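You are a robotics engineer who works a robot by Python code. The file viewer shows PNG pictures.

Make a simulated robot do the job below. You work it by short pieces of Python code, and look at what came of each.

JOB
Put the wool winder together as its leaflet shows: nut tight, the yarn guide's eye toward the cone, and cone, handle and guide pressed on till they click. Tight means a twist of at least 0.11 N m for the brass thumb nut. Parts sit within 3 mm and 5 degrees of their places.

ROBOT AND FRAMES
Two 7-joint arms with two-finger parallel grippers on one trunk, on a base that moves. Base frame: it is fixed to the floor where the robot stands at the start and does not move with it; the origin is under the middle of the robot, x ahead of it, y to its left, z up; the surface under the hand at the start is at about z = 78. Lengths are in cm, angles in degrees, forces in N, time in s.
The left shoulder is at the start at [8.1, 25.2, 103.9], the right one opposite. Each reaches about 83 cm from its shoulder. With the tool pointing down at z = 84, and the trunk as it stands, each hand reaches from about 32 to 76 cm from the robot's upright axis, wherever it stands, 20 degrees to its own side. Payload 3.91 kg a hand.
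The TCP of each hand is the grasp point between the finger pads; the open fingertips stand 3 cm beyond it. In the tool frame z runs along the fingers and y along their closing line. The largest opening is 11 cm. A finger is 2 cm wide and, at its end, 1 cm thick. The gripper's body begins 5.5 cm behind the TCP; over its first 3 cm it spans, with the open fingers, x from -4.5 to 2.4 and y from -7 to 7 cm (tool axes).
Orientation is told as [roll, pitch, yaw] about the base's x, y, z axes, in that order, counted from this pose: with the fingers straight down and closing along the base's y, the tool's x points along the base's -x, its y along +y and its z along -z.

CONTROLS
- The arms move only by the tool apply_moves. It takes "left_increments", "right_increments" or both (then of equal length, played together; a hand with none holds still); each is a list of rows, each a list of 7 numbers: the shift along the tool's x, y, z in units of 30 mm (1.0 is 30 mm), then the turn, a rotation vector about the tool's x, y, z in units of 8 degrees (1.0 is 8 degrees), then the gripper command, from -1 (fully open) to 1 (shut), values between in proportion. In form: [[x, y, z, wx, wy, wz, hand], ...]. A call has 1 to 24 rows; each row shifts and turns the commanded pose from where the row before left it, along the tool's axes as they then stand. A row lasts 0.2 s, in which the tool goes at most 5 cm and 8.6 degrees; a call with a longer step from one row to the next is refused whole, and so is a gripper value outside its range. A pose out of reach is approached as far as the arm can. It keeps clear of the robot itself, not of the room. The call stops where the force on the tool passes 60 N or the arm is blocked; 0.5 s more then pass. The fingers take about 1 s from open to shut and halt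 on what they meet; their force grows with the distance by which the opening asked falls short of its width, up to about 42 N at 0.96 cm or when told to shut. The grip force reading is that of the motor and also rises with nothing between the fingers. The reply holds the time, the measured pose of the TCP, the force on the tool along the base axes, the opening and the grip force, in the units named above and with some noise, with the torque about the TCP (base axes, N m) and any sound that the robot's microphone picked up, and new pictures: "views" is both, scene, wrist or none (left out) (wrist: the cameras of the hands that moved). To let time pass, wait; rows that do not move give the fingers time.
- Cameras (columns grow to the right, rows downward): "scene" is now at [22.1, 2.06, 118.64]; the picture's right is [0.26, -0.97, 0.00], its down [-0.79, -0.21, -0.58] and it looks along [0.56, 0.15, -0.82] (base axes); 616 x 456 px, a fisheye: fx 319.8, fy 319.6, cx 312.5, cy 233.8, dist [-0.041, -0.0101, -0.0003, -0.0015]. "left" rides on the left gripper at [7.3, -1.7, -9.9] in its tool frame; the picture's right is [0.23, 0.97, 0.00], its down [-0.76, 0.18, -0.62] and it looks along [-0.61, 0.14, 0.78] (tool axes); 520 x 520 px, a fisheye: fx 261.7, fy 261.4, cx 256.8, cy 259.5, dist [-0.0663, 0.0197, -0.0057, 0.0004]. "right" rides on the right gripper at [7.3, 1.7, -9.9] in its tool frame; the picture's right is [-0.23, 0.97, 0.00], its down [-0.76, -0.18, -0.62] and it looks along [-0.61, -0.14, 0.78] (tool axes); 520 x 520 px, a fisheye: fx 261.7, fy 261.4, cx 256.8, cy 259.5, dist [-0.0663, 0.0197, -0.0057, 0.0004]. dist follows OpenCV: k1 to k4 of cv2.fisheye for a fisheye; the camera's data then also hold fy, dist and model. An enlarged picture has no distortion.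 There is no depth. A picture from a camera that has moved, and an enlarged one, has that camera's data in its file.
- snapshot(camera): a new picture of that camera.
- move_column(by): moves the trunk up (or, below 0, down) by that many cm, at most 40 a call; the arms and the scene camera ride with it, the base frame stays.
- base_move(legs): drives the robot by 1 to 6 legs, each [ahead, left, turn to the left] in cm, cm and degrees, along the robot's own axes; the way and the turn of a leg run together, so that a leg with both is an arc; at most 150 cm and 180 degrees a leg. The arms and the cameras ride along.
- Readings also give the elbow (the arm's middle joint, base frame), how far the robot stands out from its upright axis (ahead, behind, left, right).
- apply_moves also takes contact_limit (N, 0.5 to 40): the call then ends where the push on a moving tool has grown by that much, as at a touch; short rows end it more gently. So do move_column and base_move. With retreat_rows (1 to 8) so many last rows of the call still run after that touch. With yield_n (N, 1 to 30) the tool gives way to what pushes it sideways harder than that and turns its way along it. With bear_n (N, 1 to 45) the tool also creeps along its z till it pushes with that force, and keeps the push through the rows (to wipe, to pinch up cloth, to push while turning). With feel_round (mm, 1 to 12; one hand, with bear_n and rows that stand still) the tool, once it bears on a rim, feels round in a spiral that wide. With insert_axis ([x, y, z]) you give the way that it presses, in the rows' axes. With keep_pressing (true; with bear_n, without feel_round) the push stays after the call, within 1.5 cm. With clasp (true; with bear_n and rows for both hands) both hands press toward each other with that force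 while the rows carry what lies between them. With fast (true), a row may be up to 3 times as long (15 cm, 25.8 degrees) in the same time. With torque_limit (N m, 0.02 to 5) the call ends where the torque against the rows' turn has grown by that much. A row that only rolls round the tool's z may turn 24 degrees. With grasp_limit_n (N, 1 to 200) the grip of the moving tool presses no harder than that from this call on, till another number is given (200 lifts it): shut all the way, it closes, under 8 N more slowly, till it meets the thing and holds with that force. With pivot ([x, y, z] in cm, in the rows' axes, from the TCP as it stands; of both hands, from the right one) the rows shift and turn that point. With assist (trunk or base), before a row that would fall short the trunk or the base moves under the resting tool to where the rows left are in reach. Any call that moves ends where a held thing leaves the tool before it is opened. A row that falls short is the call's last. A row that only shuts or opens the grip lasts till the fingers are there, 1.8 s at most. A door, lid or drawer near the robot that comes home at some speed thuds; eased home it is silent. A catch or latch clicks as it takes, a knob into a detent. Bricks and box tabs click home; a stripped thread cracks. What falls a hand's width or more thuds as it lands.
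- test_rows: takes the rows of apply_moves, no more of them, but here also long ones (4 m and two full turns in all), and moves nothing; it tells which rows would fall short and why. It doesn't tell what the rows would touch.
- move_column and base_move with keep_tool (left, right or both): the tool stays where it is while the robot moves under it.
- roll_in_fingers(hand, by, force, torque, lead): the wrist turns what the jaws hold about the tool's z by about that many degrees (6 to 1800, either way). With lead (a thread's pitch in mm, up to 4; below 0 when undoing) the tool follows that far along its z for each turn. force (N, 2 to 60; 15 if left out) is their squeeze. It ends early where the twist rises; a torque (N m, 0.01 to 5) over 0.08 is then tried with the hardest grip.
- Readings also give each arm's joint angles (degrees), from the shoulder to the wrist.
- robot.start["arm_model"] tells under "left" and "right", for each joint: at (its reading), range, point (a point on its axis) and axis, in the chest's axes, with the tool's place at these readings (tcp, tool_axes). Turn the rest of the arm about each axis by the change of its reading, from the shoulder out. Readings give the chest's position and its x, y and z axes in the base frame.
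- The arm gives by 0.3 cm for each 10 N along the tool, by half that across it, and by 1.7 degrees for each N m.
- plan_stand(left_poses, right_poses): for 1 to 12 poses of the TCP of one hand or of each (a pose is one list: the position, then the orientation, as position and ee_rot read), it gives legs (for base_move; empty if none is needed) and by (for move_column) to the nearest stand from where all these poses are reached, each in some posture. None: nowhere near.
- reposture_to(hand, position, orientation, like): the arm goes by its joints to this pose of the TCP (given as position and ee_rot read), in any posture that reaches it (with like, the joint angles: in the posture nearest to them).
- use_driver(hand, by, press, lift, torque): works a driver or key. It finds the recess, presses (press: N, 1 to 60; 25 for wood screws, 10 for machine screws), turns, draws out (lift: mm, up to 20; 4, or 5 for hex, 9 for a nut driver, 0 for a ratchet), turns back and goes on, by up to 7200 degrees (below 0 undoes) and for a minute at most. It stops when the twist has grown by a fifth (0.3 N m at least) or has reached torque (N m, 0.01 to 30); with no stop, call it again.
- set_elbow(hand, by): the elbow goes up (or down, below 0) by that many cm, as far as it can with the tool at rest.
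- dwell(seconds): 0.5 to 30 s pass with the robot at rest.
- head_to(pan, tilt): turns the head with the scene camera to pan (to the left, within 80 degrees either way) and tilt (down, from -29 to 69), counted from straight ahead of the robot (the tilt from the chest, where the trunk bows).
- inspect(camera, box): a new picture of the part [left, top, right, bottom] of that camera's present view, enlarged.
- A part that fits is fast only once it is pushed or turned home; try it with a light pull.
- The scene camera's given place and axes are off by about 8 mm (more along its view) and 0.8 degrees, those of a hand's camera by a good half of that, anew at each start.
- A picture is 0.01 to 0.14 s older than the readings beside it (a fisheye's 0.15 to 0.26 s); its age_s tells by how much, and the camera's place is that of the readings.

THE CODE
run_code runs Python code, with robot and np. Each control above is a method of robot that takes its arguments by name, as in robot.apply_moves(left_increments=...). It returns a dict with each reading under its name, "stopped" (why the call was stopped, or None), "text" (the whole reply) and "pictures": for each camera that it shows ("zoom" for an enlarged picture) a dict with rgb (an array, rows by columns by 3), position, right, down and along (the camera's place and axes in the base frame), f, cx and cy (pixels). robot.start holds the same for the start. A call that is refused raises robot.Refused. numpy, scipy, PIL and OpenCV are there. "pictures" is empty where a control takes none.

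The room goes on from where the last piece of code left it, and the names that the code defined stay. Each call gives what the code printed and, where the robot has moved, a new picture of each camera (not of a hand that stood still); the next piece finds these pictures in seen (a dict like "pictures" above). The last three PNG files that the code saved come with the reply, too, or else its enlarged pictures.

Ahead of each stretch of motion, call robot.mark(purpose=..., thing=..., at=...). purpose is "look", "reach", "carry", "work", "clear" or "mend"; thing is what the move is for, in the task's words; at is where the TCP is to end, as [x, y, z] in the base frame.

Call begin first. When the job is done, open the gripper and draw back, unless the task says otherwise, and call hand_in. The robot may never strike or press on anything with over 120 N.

Request:
begin()

```text
The code runs in /workdir/runs/start0.
clock: 0.0
left_position: [32.36, 49.96, 105.01]
left_ee_rot: [0.0, 0.1, 0.0]
left_wrist_force: [-0.5, 0.0, -0.4]
left_ft_torque: [0.01, 0.03, 0.02]
left_width: 10.99
left_grip_force: 0.0
left_joint angles: [61.8, 126.4, -17.2, 113.7, 125.1, -90.6, 9.4]
left_elbow: [1.67, 52.85, 121.99]
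right_position: [48.95, 3.6, 107.26]
right_ee_rot: [-0.1, -0.1, 0.0]
right_wrist_force: [0.5, 0.4, 0.1]
right_ft_torque: [0.0, -0.01, 0.01]
right_width: 10.99
right_grip_force: 0.1
right_joint angles: [139.1, 1.4, -70.3, 73.8, -79.7, 113.0, -102.7]
right_elbow: [40.07, -23.11, 113.9]
trunk travel left (down, up): [-30.0, 21.4]
robot x, y, heading: [0.28, -0.05, 0.2]
stands out: [53.5, 31.6, 59.7, 31.6]
chest position: [6.32, 0.03, 105.04]
chest axes: [[0.8328, 0.0, -0.5536], [0.0, 1.0, 0.0], [0.5536, 0.0, 0.8328]]
head pan, tilt: [15.2, 54.6]
at 0 s; pictures: scene, right, left
```

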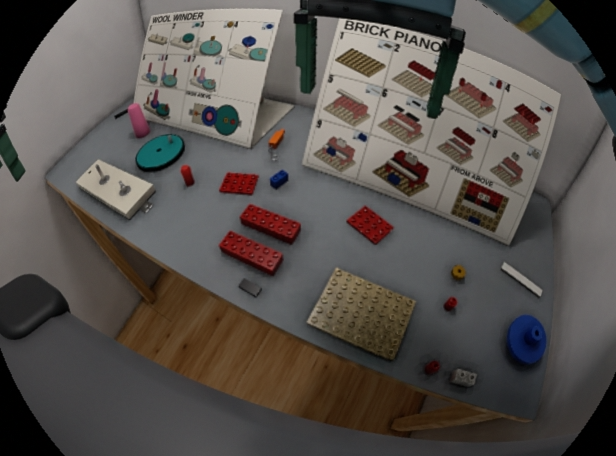

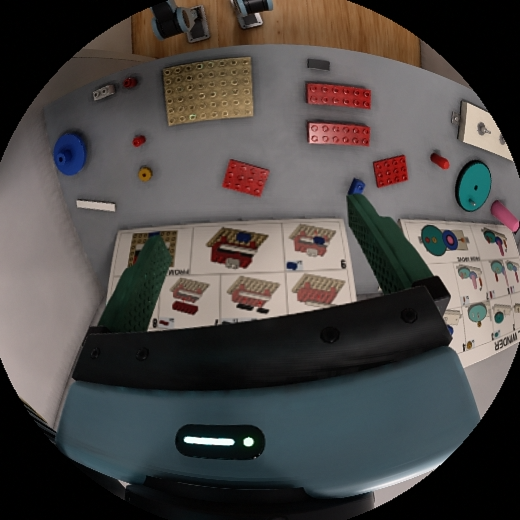

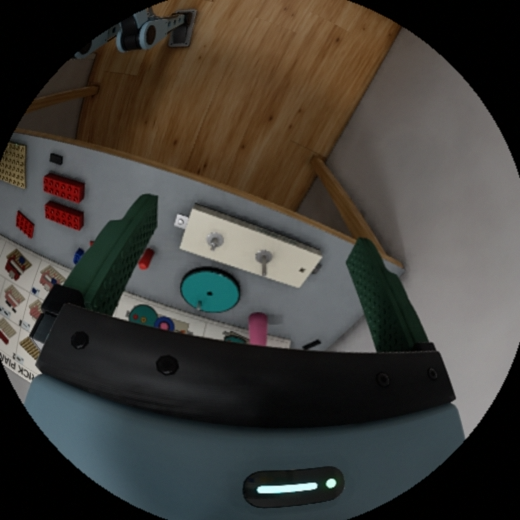

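```python
from PIL import Image
import cv2
print(robot.start.keys())
for k,v in robot.start['pictures'].items():
    print(k,{a:b for a,b in v.items() if a!='rgb'})
r=robot.inspect(camera='scene',box=[125,0,295,150])
Image.fromarray(r['pictures']['zoom']['rgb']).save('leaf.png')
print(r['text'])
print({a:b for a,b in r['pictures']['zoom'].items() if a!='rgb'})
r=robot.inspect(camera='scene',box=[60,90,220,230])
Image.fromarray(r['pictures']['zoom']['rgb']).save('parts.png')
r=robot.inspect(camera='scene',box=[410,240,570,400])
Image.fromarray(r['pictures']['zoom']['rgb']).save('parts2.png')
```

```text
dict_keys(['stopped', 'text', 'clock', 'left_position', 'left_ee_rot', 'left_wrist_force', 'left_ft_torque', 'left_width', 'left_grip_force', 'left_joint angles', 'left_elbow', 'right_position', 'right_ee_rot', 'right_wrist_force', 'right_ft_torque', 'right_width', 'right_grip_force', 'right_joint angles', 'right_elbow', 'trunk travel left (down, up)', 'robot x, y, heading', 'stands out', 'chest position', 'chest axes', 'head pan, tilt', 'pictures', 'arm_model'])
scene {'position': array([ 22.1 ,   2.06, 118.64]), 'right': array([ 0.2619, -0.9651,  0.    ]), 'down': array([-0.7869, -0.2136, -0.579 ]), 'along': array([ 0.5588,  0.1517, -0.8153]), 'f': 319.8, 'cx': 312.5, 'cy': 233.8, 'fy': 319.6, 'dist': array([-0.041 , -0.0101, -0.0003, -0.0015]), 'model': 'fisheye', 'age_s': 0.242}
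right {'position': array([ 41.73,   5.4 , 117.16]), 'right': array([0.2256, 0.9742, 0.0017]), 'down': array([ 0.7613, -0.1774,  0.6236]), 'along': array([ 0.6078, -0.1394, -0.7817]), 'f': 261.7, 'cx': 256.8, 'cy': 259.5, 'fy': 261.4, 'dist': array([-0.0663,  0.0197, -0.0057,  0.0004]), 'model': 'fisheye', 'age_s': 0.227}
left {'position': array([ 24.9 ,  48.11, 114.92]), 'right': array([-2.272e-01,  9.739e-01,  3.000e-04]), 'down': array([0.7614, 0.1774, 0.6236]), 'along': array([ 0.6072,  0.1419, -0.7817]), 'f': 261.7, 'cx': 256.8, 'cy': 259.5, 'fy': 261.4, 'dist': array([-0.0663,  0.0197, -0.0057,  0.0004]), 'model': 'fisheye', 'age_s': 0.214}
2.11 times; it has an f, cx and cy of its own
{'position': array([ 22.1 ,   2.06, 118.64]), 'right': array([ 0.2619, -0.9651,  0.    ]), 'down': array([-0.7869, -0.2136, -0.579 ]), 'along': array([ 0.5588,  0.1517, -0.8153]), 'f': 673.6, 'cx': 646.4, 'cy': 797.3, 'age_s': 0.242}
at 0 s; pictures: leaf.png, parts.png, parts2.png
```

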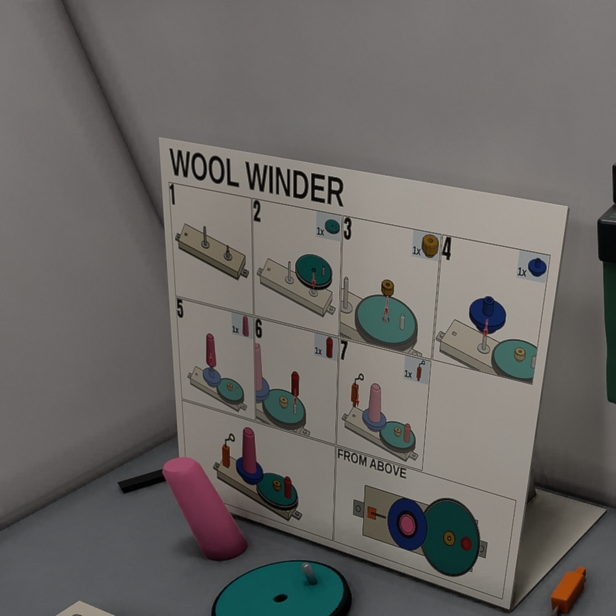

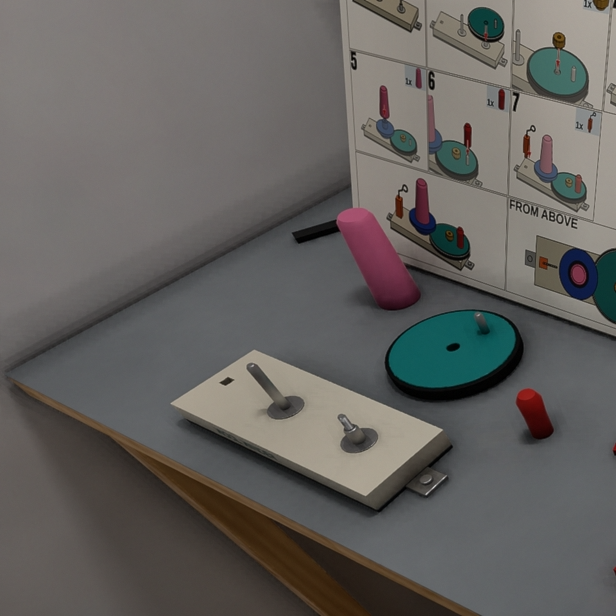

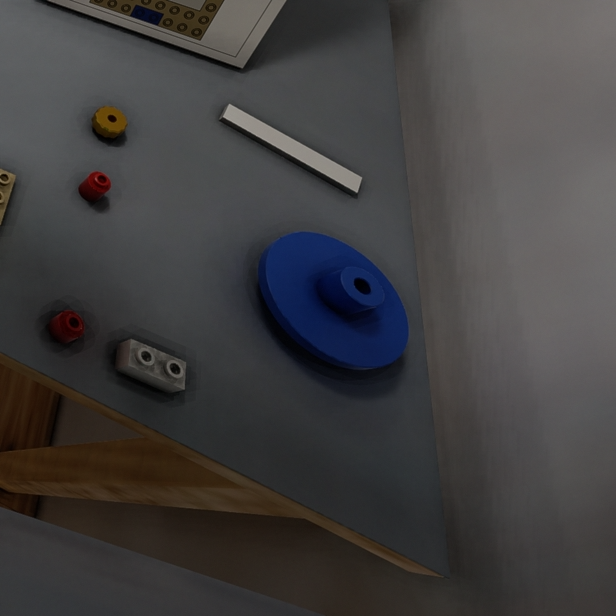

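```python
def zoom(cam,box,name=None):
    r=robot.inspect(camera=cam,box=list(box))
    p=r['pictures']['zoom']
    if name: Image.fromarray(p['rgb']).save(name)
    return p
a=zoom('scene',[140,22,210,92],'a.png')
b=zoom('scene',[200,18,275,93],'b.png')
c=zoom('scene',[135,55,215,135],'c.png')
```

```text
at 0 s; pictures: a.png, b.png, c.png
```

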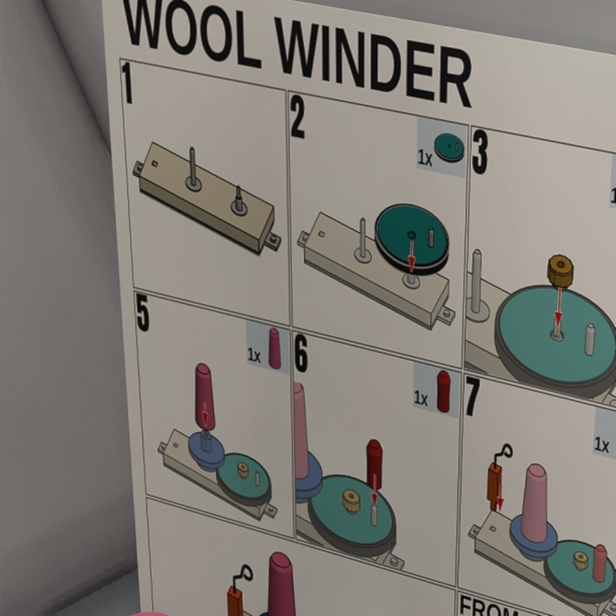

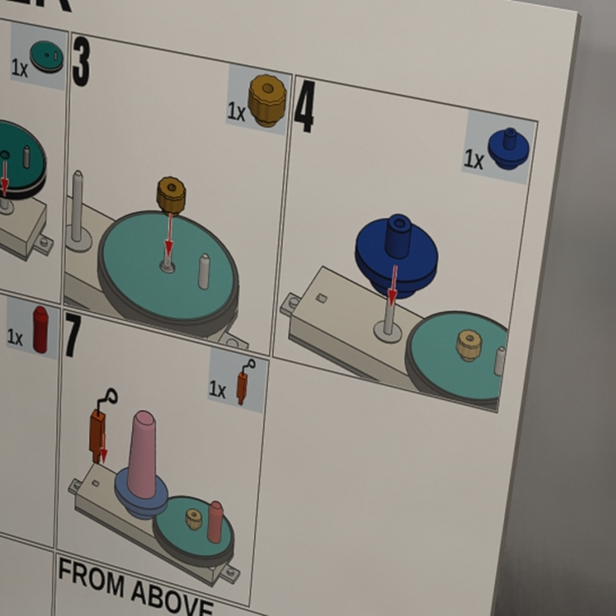

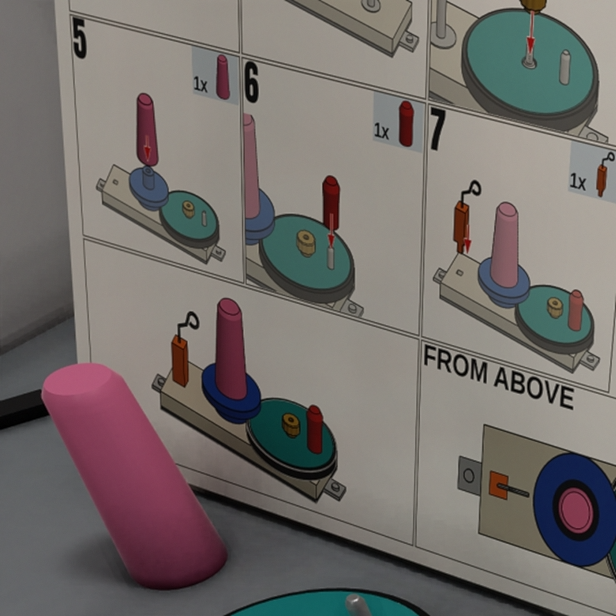

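```python
a=zoom('scene',[180,80,260,150],'a.png')
b=zoom('scene',[250,115,305,170],'b.png')
c=zoom('scene',[180,55,230,105],'c.png')
```

```text
at 0 s; pictures: a.png, b.png, c.png
```

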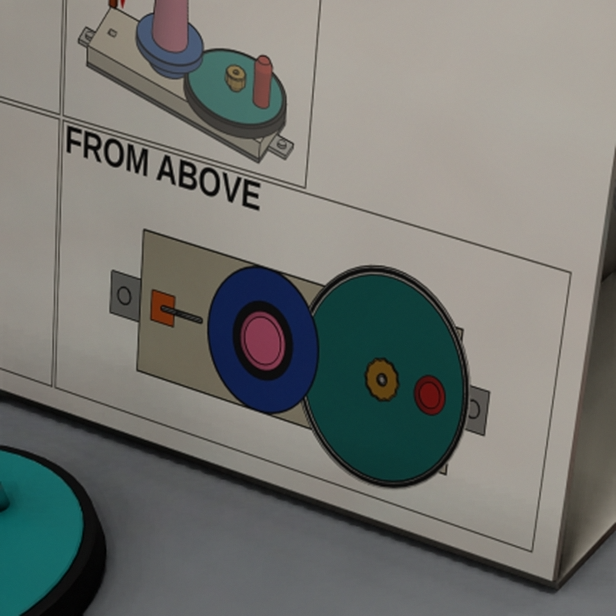

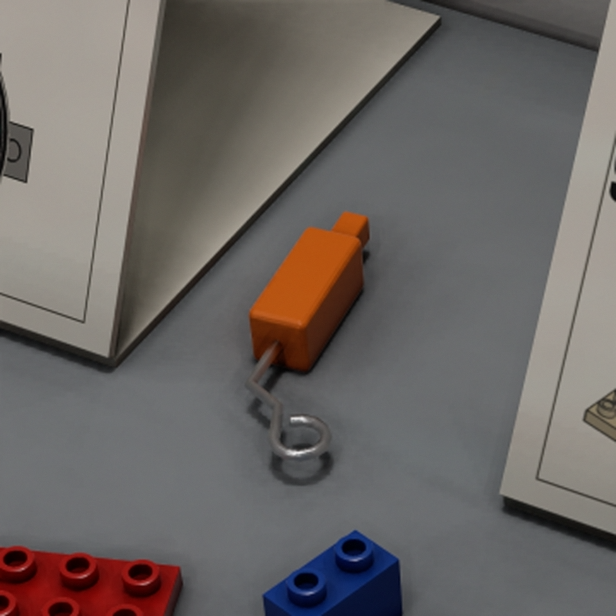

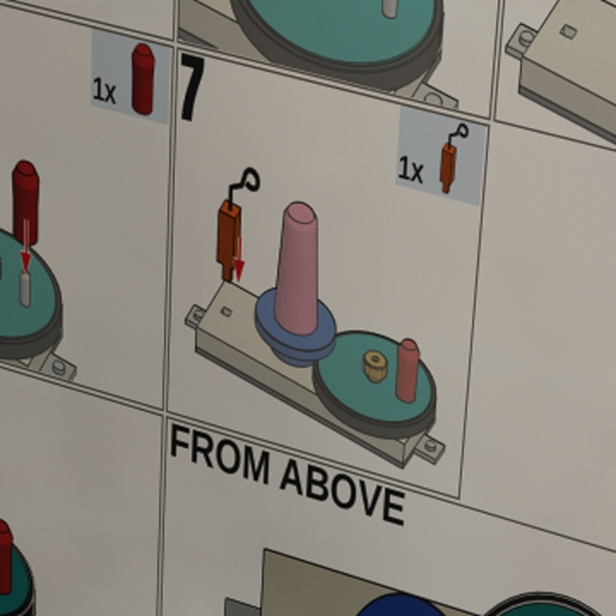

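```python
from scipy.spatial.transform import Rotation as Rot
def ray(p,u,v):
    x=(u-p['cx'])/p['f']; y=(v-p['cy'])/p.get('fy',p['f'])
    if p.get('model')=='fisheye':
        k=p['dist']; td=np.hypot(x,y); th=td
        for _ in range(20):
            f=th*(1+k[0]*th**2+k[1]*th**4+k[2]*th**6+k[3]*th**8)-td
            df=1+3*k[0]*th**2+5*k[1]*th**4+7*k[2]*th**6+9*k[3]*th**8
            th-=f/df
        s=np.sin(th)/td if td>1e-9 else 1
        d=x*s*np.array(p['right'])+y*s*np.array(p['down'])+np.cos(th)*np.array(p['along'])
    else:
        d=x*np.array(p['right'])+y*np.array(p['down'])+np.array(p['along'])
    return np.array(p['position'],float),d/np.linalg.norm(d)
def onz(p,u,v,z):
    o,d=ray(p,u,v); return o+d*(z-o[2])/d[2]
def proj(p,X):
    d=np.array(X,float)-p['position']
    x,y,z=d@p['right'],d@p['down'],d@p['along']
    if p.get('model')=='fisheye':
        r=np.hypot(x,y); th=np.arctan2(r,z); k=p['dist']
        td=th*(1+k[0]*th**2+k[1]*th**4+k[2]*th**6+k[3]*th**8)
        return np.array([p['cx']+p['f']*td*x/r,p['cy']+p['fy']*td*y/r])
    return np.array([p['cx']+p['f']*x/z,p['cy']+p.get('fy',p['f'])*y/z])
def tri(*obs):
    A=np.zeros((3,3));b=np.zeros(3);rs=[]
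    for p,u,v in obs:
        o,d=ray(p,u,v);M=np.eye(3)-np.outer(d,d);A+=M;b+=M@o;rs.append((o,d))
    X=np.linalg.solve(A,b)
    return X,[round(float(np.linalg.norm(np.cross(X-o,d))),2) for o,d in rs]
np.set_printoptions(precision=2,suppress=True)
L1=zoom('left',[165,190,335,360],'a.png')
R1=zoom('right',[410,85,520,235],'b.png')
R2=zoom('right',[45,110,165,230],'c.png')
for p in (L1,R1,R2): print({a:b for a,b in p.items() if a!='rgb'})
```

```text
{'position': array([ 24.9 ,  48.11, 114.92]), 'right': array([-0.23,  0.97,  0.  ]), 'down': array([0.76, 0.18, 0.62]), 'along': array([ 0.61,  0.14, -0.78]), 'f': 716.4, 'cx': 282.6, 'cy': 208.2, 'age_s': 0.214}
{'position': array([ 41.73,   5.4 , 117.16]), 'right': array([0.23, 0.97, 0.  ]), 'down': array([ 0.76, -0.18,  0.62]), 'along': array([ 0.61, -0.14, -0.78]), 'f': 255.6, 'cx': -28.3, 'cy': 547.9, 'age_s': 0.227}
{'position': array([ 41.73,   5.4 , 117.16]), 'right': array([0.23, 0.97, 0.  ]), 'down': array([ 0.76, -0.18,  0.62]), 'along': array([ 0.61, -0.14, -0.78]), 'f': 493.9, 'cx': 703.1, 'cy': 537.9, 'age_s': 0.227}
at 0 s; pictures: a.png, b.png, c.png
```

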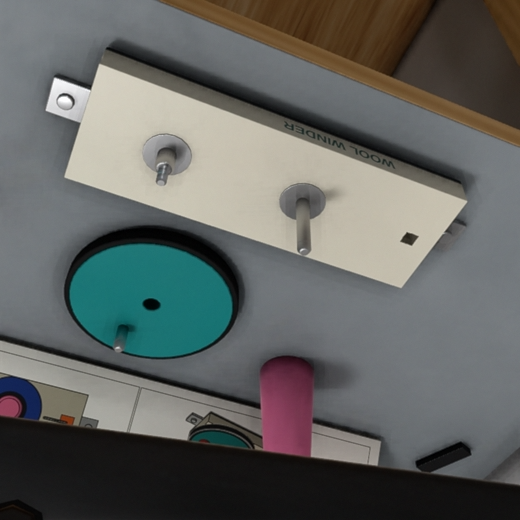

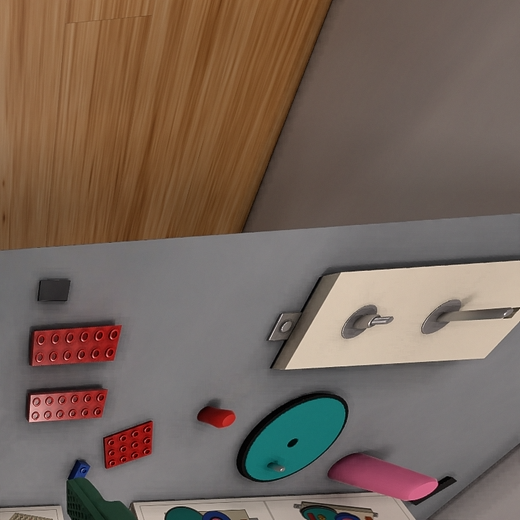

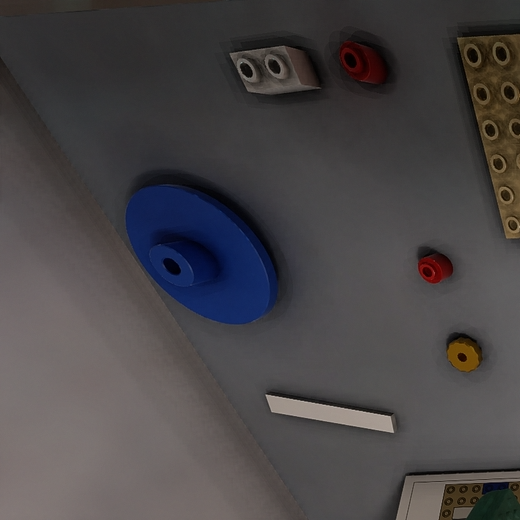

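```python
S_base=zoom('scene',[72,150,162,230],'a.png')
L_base=zoom('left',[170,200,250,280],'b.png')
L_base2=zoom('left',[245,225,330,310],'c.png')
```

```text
at 0 s; pictures: a.png, b.png, c.png
```

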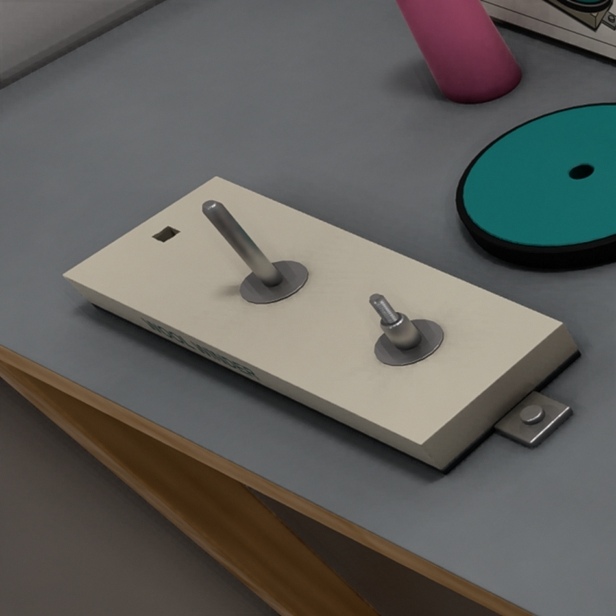

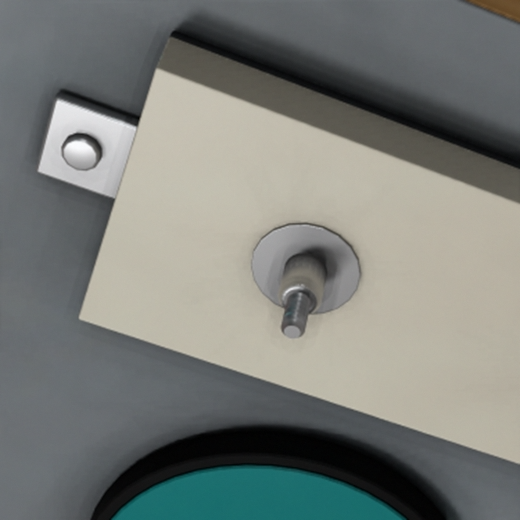

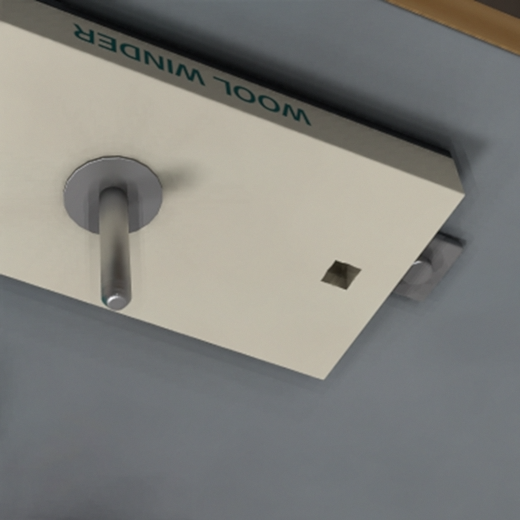

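```python
S_wheel=zoom('scene',[120,100,205,190],'a.png')
L_wheel=zoom('left',[170,250,250,330],'b.png')
R_wheel=zoom('right',[425,140,510,225],'c.png')
```

```text
at 0 s; pictures: a.png, b.png, c.png
```

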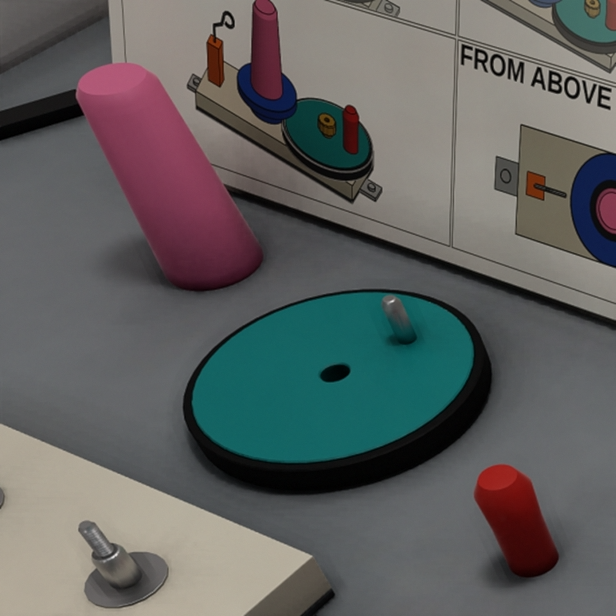

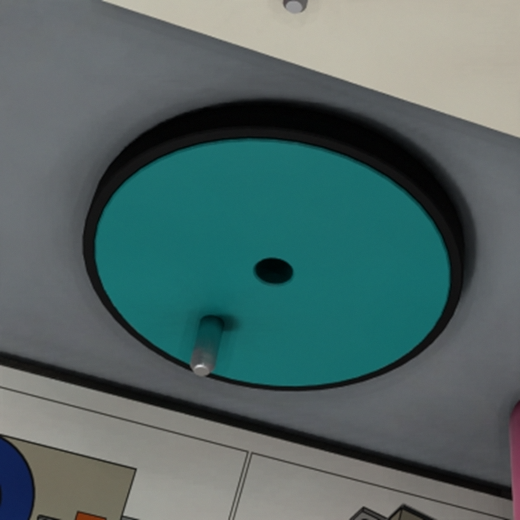

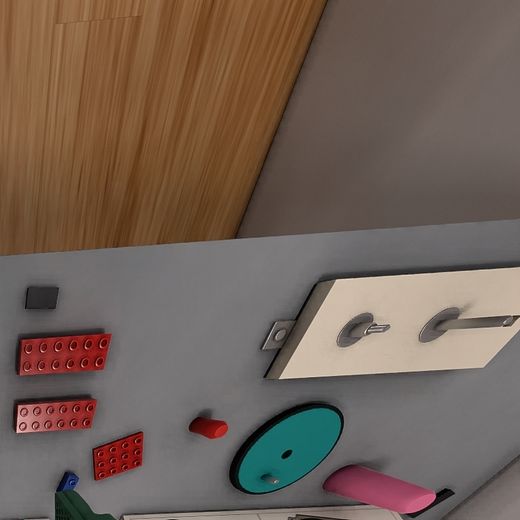

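```python
S_nut=zoom('scene',[435,250,485,300],'a.png')
S_sp=zoom('scene',[492,303,562,373],'b.png')
R_nut=zoom('right',[125,153,165,193],'c.png')
```

```text
at 0 s; pictures: a.png, b.png, c.png
```

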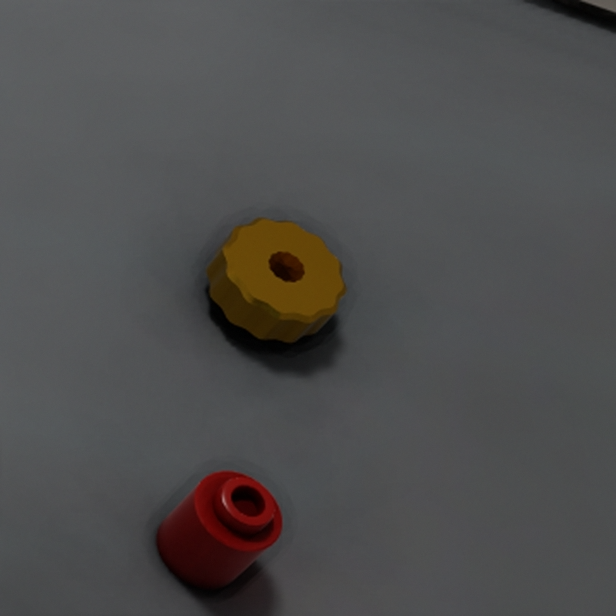

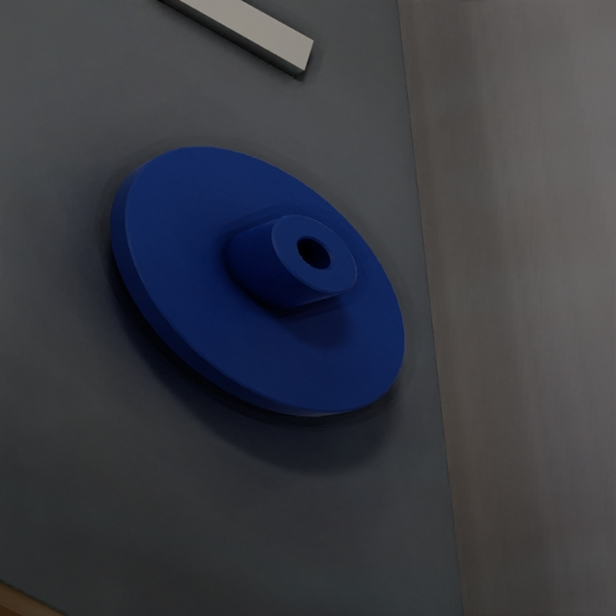

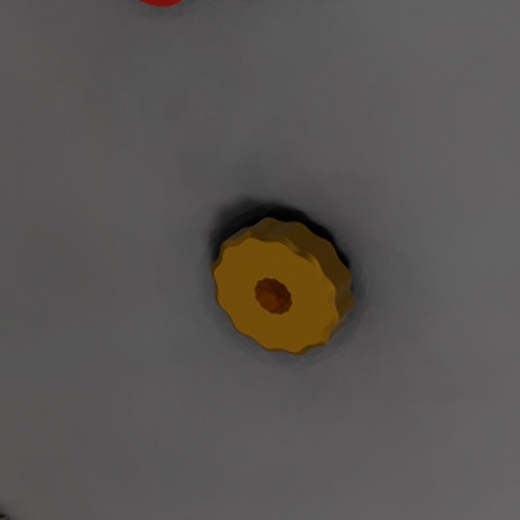

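```python
def show(n,*o):
    X,e=tri(*o); print(n,X,e); return X
show('stud tip',(S_base,376,297),(L_base,293,331),(R1,391,320))
show('stud washer',(S_base,409,342),(L_base,306,268),(R1,360,321))
show('post tip',(S_base,210,205),(L_base2,116,301))
show('post washer',(S_base,274,282),(L_base2,113,195),(R1,441,316))
show('sq hole',(S_base,166,234),(L_base2,341,275))
show('corner near right',(S_base,422,445),(L_base,157,68),(R1,340,272))
show('corner far right',(S_base,562,322),(L_base,79,318),(R1,285,369))
show('corner near left',(S_base,63,276),(L_base2,465,194))
show('corner far left',(S_base,217,177),(L_base2,325,379),(R1,485,358))
show('tab screw',(S_base,532,412),(L_base,81,152),(R1,287,326))
show('wheel hole',(S_wheel,334,373),(L_wheel,273,270),(R1,292,442))
show('wheel pin tip',(S_wheel,389,299),(L_wheel,201,369),(R1,282,468))
show('handle top',(S_wheel,498,478),(R1,228,417))
show('cone top',(S_wheel,114,80),(R1,423,487))
show('nut',(S_nut,287,266),(R_nut,273,296))
show('spindle top',(S_sp,314,253),(R2,172,265))
```

```text
stud tip [49.28 46.99 82.81] [0.39, 0.26, 0.14]
stud washer [49.19 46.98 80.19] [0.38, 0.24, 0.16]
post tip [50.85 55.46 84.52] [0.32, 0.32]
post washer [50.84 55.5  80.04] [0.3, 0.28, 0.08]
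sq hole [52.27 62.91 80.  ] [0.28, 0.28]
corner near right [44.37 42.72 80.04] [0.38, 0.19, 0.22]
corner far right [52.16 41.25 80.19] [0.51, 0.28, 0.25]
corner near left [48.69 65.45 79.86] [0.22, 0.22]
corner far left [56.59 63.91 79.88] [0.35, 0.34, 0.01]
tab screw [48.01 40.78 78.73] [0.41, 0.18, 0.26]
wheel hole [62.49 47.48 79.35] [0.58, 0.42, 0.18]
wheel pin tip [65.25 45.76 81.39] [0.59, 0.51, 0.11]
handle top [56.4  36.1  80.85] [0.03, 0.03]
cone top [68.85 58.67 86.49] [0.2, 0.2]
nut [ 50.18 -15.66  77.  ] [0.73, 0.73]
spindle top [ 39.77 -28.72  80.73] [0.78, 0.78]
at 0 s; pictures: none, as the robot has not moved
```

```python
import json
print(robot.start['arm_model'])
def Rm(rpy):
    return Rot.from_euler('xyz',rpy,degrees=True).as_matrix()@np.diag([-1,1,-1])
def rpy_of(R):
    return Rot.from_matrix(R@np.diag([-1,1,-1])).as_euler('xyz',degrees=True)
for name,kw in [('L nut',dict(left_poses=[[50.2,-15.7,81,0,0,-45]])),('L sp',dict(left_poses=[[39.8,-28.7,83,0,0,-60]])),
  ('R stud',dict(right_poses=[[49.2,47,84,0,0,60]])),('R all',dict(right_poses=[[49.2,47,84,0,0,60],[50.8,55.5,88,0,0,60],[50.2,-15.7,81,0,0,0],[39.8,-28.7,83,0,0,0]])),
  ('L all',dict(left_poses=[[49.2,47,84,0,0,0],[62.5,47.5,81,0,0,0],[68.9,58.7,86,0,0,0],[68.9,58.7,97,0,0,0],[52.3,63,86,0,0,0],[50.2,-15.7,81,0,0,-45],[39.8,-28.7,83,0,0,-60]]))]:
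    try:
        r=robot.plan_stand(**kw); print(name,r['text'])
    except Exception as e: print(name,'ERR',e)
for u,v in [(83,245),(465,257),(255,127),(290,391)]:
    print(onz(L_wheel,u,v,79.3))
```

```text
{'left': {'at': [61.84, 126.36, -17.22, 113.68, 125.05, -90.64, 9.37], 'range': [[-66.0, 170.0], [-23.0, 147.0], [-147.0, 147.0], [2.0, 144.0], [-164.0, 164.0], [-115.0, 115.0], [-172.0, 172.0]], 'point': [[2.0, 18.2, 0.0], [2.0, 25.2, 0.0], [-3.22, 33.24, 2.79], [-13.41, 52.53, 11.5], [-6.04, 53.35, 18.61], [10.99, 49.95, 30.22], [14.04, 49.96, 25.64]], 'axis': [[0.0, -1.0, 0.0], [0.4719, 0.0, 0.8817], [0.5227, -0.8053, -0.2797], [0.5385, 0.5663, -0.624], [-0.8152, 0.1628, -0.5558], [-0.1348, -0.9867, -0.0913], [-0.5542, -0.0013, 0.8324]], 'slides': [False, False, False, False, False, False, False], 'tcp': [21.52, 49.98, 14.41], 'tool_axes': [[-0.8324, 0.0, -0.5542], [-0.0007, 1.0, 0.0011], [0.5542, 0.0013, -0.8324]]}, 'right': {'at': [139.12, 1.35, -70.33, 73.85, -79.73, 113.04, -102.73], 'range': [[-66.0, 170.0], [-23.0, 147.0], [-147.0, 147.0], [2.0, 144.0], [-164.0, 164.0], [-115.0, 115.0], [-172.0, 172.0]], 'point': [[2.0, -18.2, 0.0], [2.0, -25.2, 0.0], [8.53, -25.44, 7.55], [23.05, -23.16, 25.87], [24.66, -15.19, 32.15], [23.65, 3.56, 41.3], [26.7, 3.56, 36.73]], 'axis': [[0.0, -1.0, 0.0], [0.7561, 0.0, -0.6544], [0.6543, -0.0236, 0.7559], [-0.7172, -0.3364, 0.6103], [-0.0484, 0.8977, 0.438], [-0.8119, 0.22, -0.5407], [0.5543, 0.0001, -0.8323]], 'slides': [False, False, False, False, False, False, False], 'tcp': [34.18, 3.56, 25.49], 'tool_axes': [[-0.8323, -0.0003, -0.5543], [-0.0003, 1.0, -0.0001], [0.5543, 0.0001, -0.8323]]}}
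L nut legs: [[15.0, 0.0, 0.0]]
by: 0.0
L sp legs: [[7.5, 0.0, 0.0], [0.0, 0.0, -30.0]]
by: 0.0
R stud legs: [[15.0, 30.0, 0.0]]
by: 0.0
R all legs: [[15.0, 45.0, 0.0]]
by: 0.0
L all legs: [[15.0, 0.0, 0.0], [0.0, 0.0, -30.0]]
by: 0.0
[63.39 41.34 79.3 ]
[61.14 53.41 79.3 ]
[57.11 46.19 79.3 ]
[69.09 48.71 79.3 ]
at 0 s; pictures: scene
```

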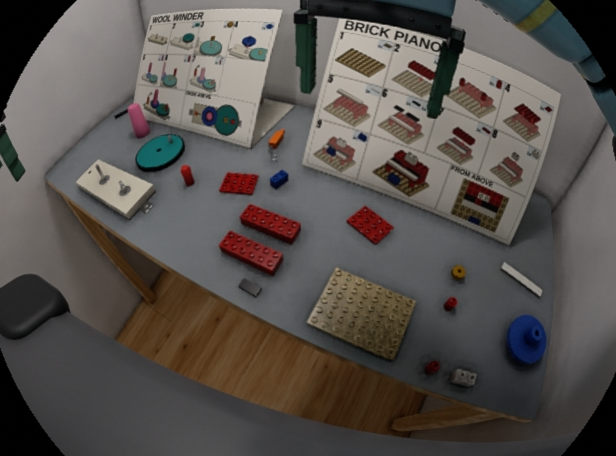

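```python
S0=robot.start['pictures']['scene'];Lc0=robot.start['pictures']['left'];Rc0=robot.start['pictures']['right']
for n,(u,v) in dict(FL=(46,180),FR=(537,418),BR=(553,208),mid=(250,316),backmid=(305,103)).items(): print(n,onz(S0,u,v,78))
print('left wall floor',[onz(Lc0,u,v,0) for u,v in [(400,30),(360,95),(322,158)]])
print('right cam floor',[onz(Rc0,u,v,0) for u,v in [(132,20),(133,50),(420,45),(420,65)]])
print('R1 floor',[onz(R1,u,v,0) for u,v in [(330,3),(243,230)]])
print('feet',[onz(Rc0,u,v,0) for u,v in [(197,40),(252,27)]],onz(Lc0,182,45,0))
print('leaf1 bottom',onz(S0,252,147,78),onz(S0,135,117,78),onz(S0,293,104,78))
print('leaf2 bottom',onz(S0,303,163,78),onz(S0,511,244,78))
Image.fromarray(S0['rgb']).resize((1232,912),Image.BICUBIC).save('a.png')
Image.fromarray(Lc0['rgb']).resize((1040,1040),Image.BICUBIC).save('b.png')
Image.fromarray(Rc0['rgb']).resize((1040,1040),Image.BICUBIC).save('c.png')
```

```text
FL [48.31 83.82 78.  ]
FR [ 26.4  -31.14  78.  ]
BR [ 70.52 -39.58  78.  ]
mid [34.45 14.24 78.  ]
backmid [86.92 21.53 78.  ]
left wall floor [array([-32.02, 102.31,   0.  ]), array([13.08, 92.25,  0.  ]), array([49.22, 84.57,  0.  ])]
right cam floor [array([-16.06, -39.32,   0.  ]), array([  1.75, -42.68,   0.  ]), array([21.1 , 91.55,  0.  ]), array([33.02, 88.93,  0.  ])]
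R1 floor [array([ 2.9 , 94.54,  0.  ]), array([34.23, 89.4 , -0.  ])]
feet [array([ 10.51, -13.29,   0.  ]), array([11.04, 10.65,  0.  ])] [ 8.43 11.89  0.  ]
leaf1 bottom [67.66 27.19 78.  ] [75.34 67.33 78.  ] [85.76 24.21 78.  ]
leaf2 bottom [65.35 15.66 78.  ] [ 57.11 -25.3   78.  ]
at 0 s; pictures: a.png, b.png, c.png
```

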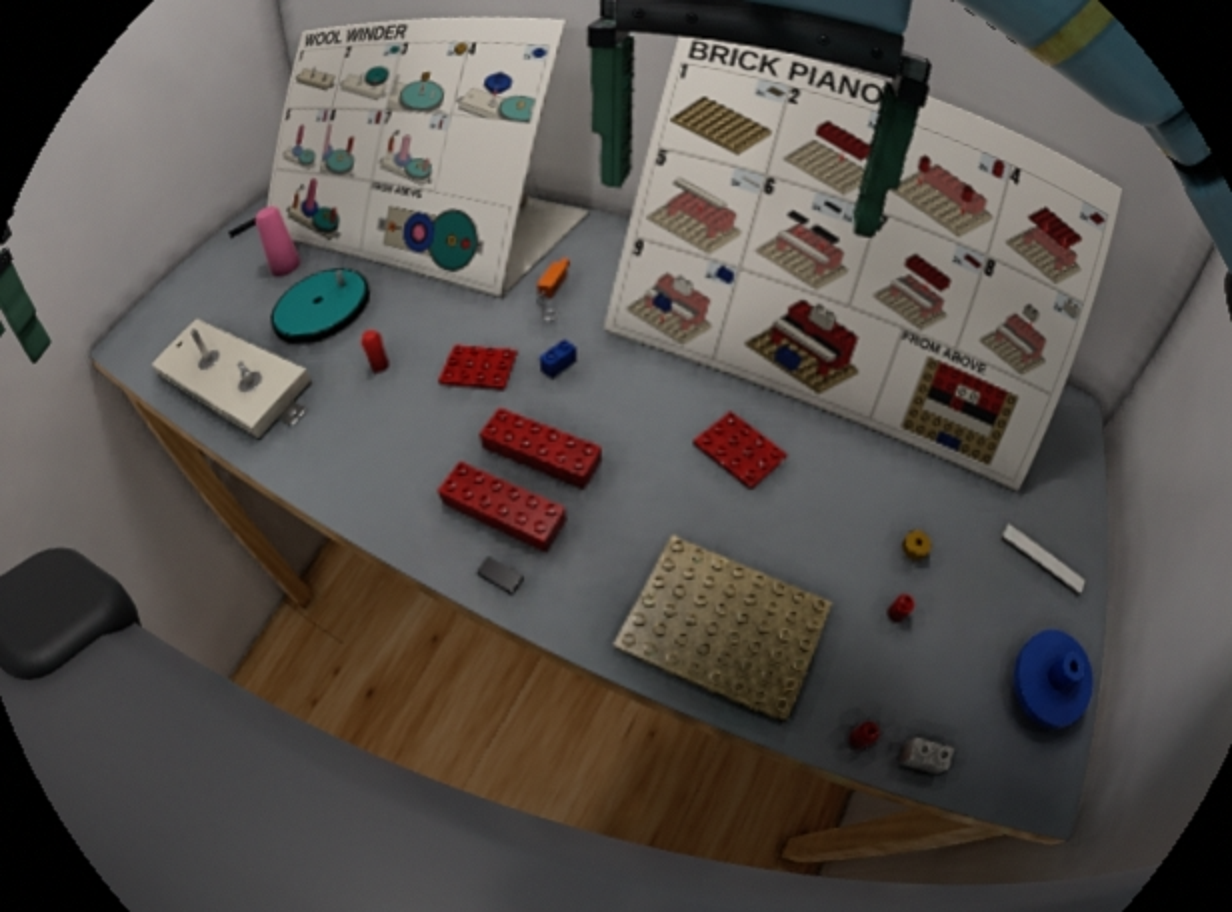

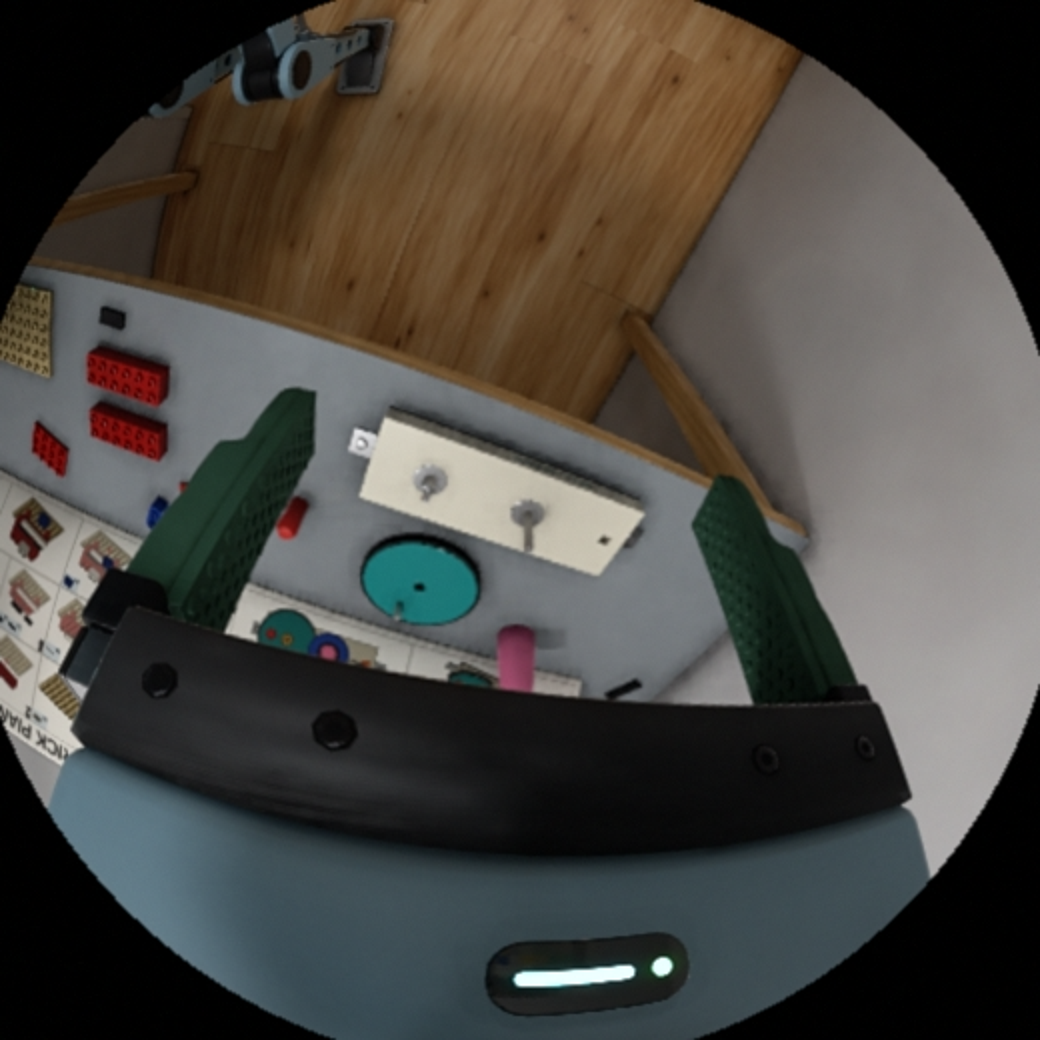

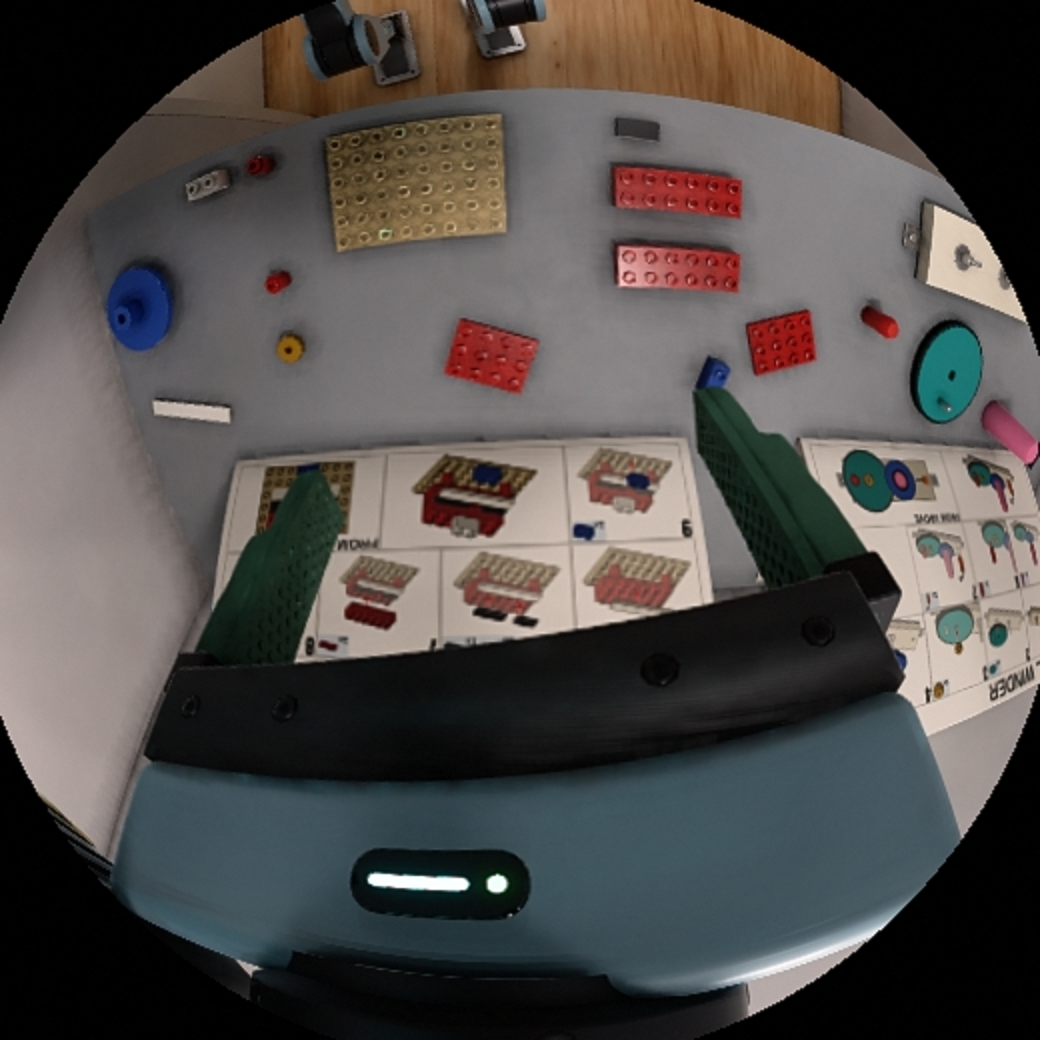

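```python
from scipy.optimize import least_squares
AM=robot.start['arm_model']
def fk(side,q,pts=False):
    m=AM[side];R=np.eye(3);t=np.zeros(3);P=[]
    for i in range(7):
        a=np.array(m['axis'][i]);a=a/np.linalg.norm(a);p=np.array(m['point'][i])
        P.append(R@p+t)
        Ri=Rot.from_rotvec(a*np.radians(q[i]-m['at'][i])).as_matrix()
        t=t+R@(p-Ri@p);R=R@Ri
    T=R@np.array(m['tcp'])+t;Rt=R@np.array(m['tool_axes']).T
    return (T,Rt,np.array(P)) if pts else (T,Rt)
C0=np.array([6.27,0,105.1]);CR0=np.array(robot.start['chest axes']).T
T,Rt,P=fk('left',AM['left']['at'],True);print(C0+CR0@T,CR0@Rt,(C0+P@CR0.T))
T,Rt,P=fk('right',AM['right']['at'],True);print(C0+CR0@T,CR0@Rt,(C0+P@CR0.T))
G=zoom('scene',[255,120,299,164],'a.png')
ur=np.array([np.cos(np.radians(-11)),np.sin(np.radians(-11)),0]);vr=np.array([-ur[1],ur[0],0])
print('leaf tops', )
for n,(u,v) in dict(l1tr=(282,10),l2tl=(340,19)).items(): print(n,ray(S0,u,v))
```

```text
[ 32.17  49.98 105.19] [[-1.  0.  0.]
 [ 0.  1.  0.]
 [-0.  0. -1.]] [[  7.94  18.2  103.99]
 [  7.94  25.2  103.99]
 [  5.13  33.24 109.21]
 [  1.47  52.53 122.1 ]
 [ 11.54  53.35 123.94]
 [ 32.15  49.95 124.18]
 [ 32.16  49.96 118.68]]
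[ 48.85   3.56 107.41] [[-1. -0.  0.]
 [-0.  1.  0.]
 [-0.  0. -1.]] [[  7.94 -18.2  103.99]
 [  7.94 -25.2  103.99]
 [ 17.55 -25.44 106.67]
 [ 39.79 -23.16 113.88]
 [ 44.61 -15.19 118.22]
 [ 48.83   3.56 126.4 ]
 [ 48.84   3.56 120.91]]
leaf tops
l1tr (array([ 22.1 ,   2.06, 118.64]), array([ 0.91,  0.34, -0.23]))
l2tl (array([ 22.1 ,   2.06, 118.64]), array([ 0.95,  0.17, -0.26]))
at 0 s; pictures: a.png
```

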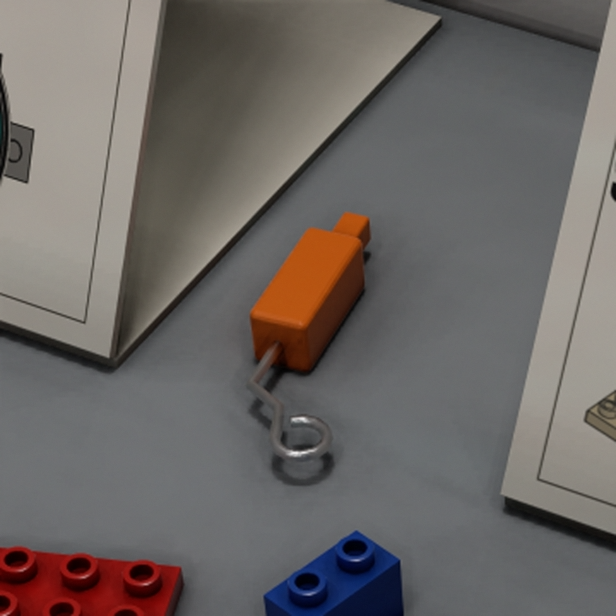

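```python
for zt in (79.8,):
    for n,(u,v) in dict(nl=(250,315),nr=(303,326),fl=(308,226),fr=(362,238)).items(): X=onz(G,u,v,zt);print(n,X,X@ur,X@vr)
print('bottom nr',onz(G,306,371,78),'nl',onz(G,254,360,78))
print('peg',onz(G,343,212,79.3),onz(G,368,216,79.3),onz(G,333,230,79.3))
print('wire',[onz(G,u,v,78.9) for u,v in [(278,346),(252,383),(280,407),(301,437),(301,458)]])
for u,v in [(116,365),(440,20),(503,503)]:
    X=onz(G,u,v,78);print(X,X@ur,X@vr)
for (u,v),vv in [((282,10),39.6),((340,19),27.9)]:
    o,d=ray(S0,u,v);s=(vv-o@vr)/(d@vr);X=o+s*d;print(X,X@ur)
print(tri((S0,340,19),(Rc0,362,300)))
```

```text
nl [67.77 23.36 79.8 ] 62.06513586368462 35.861817138065625
nr [67.71 21.87 79.8 ] 62.29164964228413 34.38591383575136
fl [71.74 23.12 79.8 ] 66.00967021330496 36.386972341168914
fr [71.63 21.54 79.8 ] 66.20076184851753 34.80997846193614
bottom nr [68.07 22.09 78.  ] nl [68.13 23.6  78.  ]
peg [73.23 22.66 79.3 ] [73.24 21.94 79.3 ] [72.39 22.67 79.3 ]
wire [array([67.81, 22.7 , 78.9 ]), array([66.22, 22.86, 78.9 ]), array([65.52, 21.83, 78.9 ]), array([64.57, 20.93, 78.9 ]), array([63.82, 20.67, 78.9 ])]
[66.96 27.12 78.  ] 60.55209824467819 39.39803107815955
[84.9  23.52 78.  ] 78.85294378500058 39.285019757623964
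[64.51 15.53 78.  ] 60.36287674960173 27.55692105278096
[ 81.99  24.4  103.51] 75.82563357546199
[ 80.57  12.76 102.61] 76.65532182278349
(array([ 48.81,   7.25, 111.37]), [0.31, 0.31])
at 0 s; pictures: none, as the robot has not moved
```

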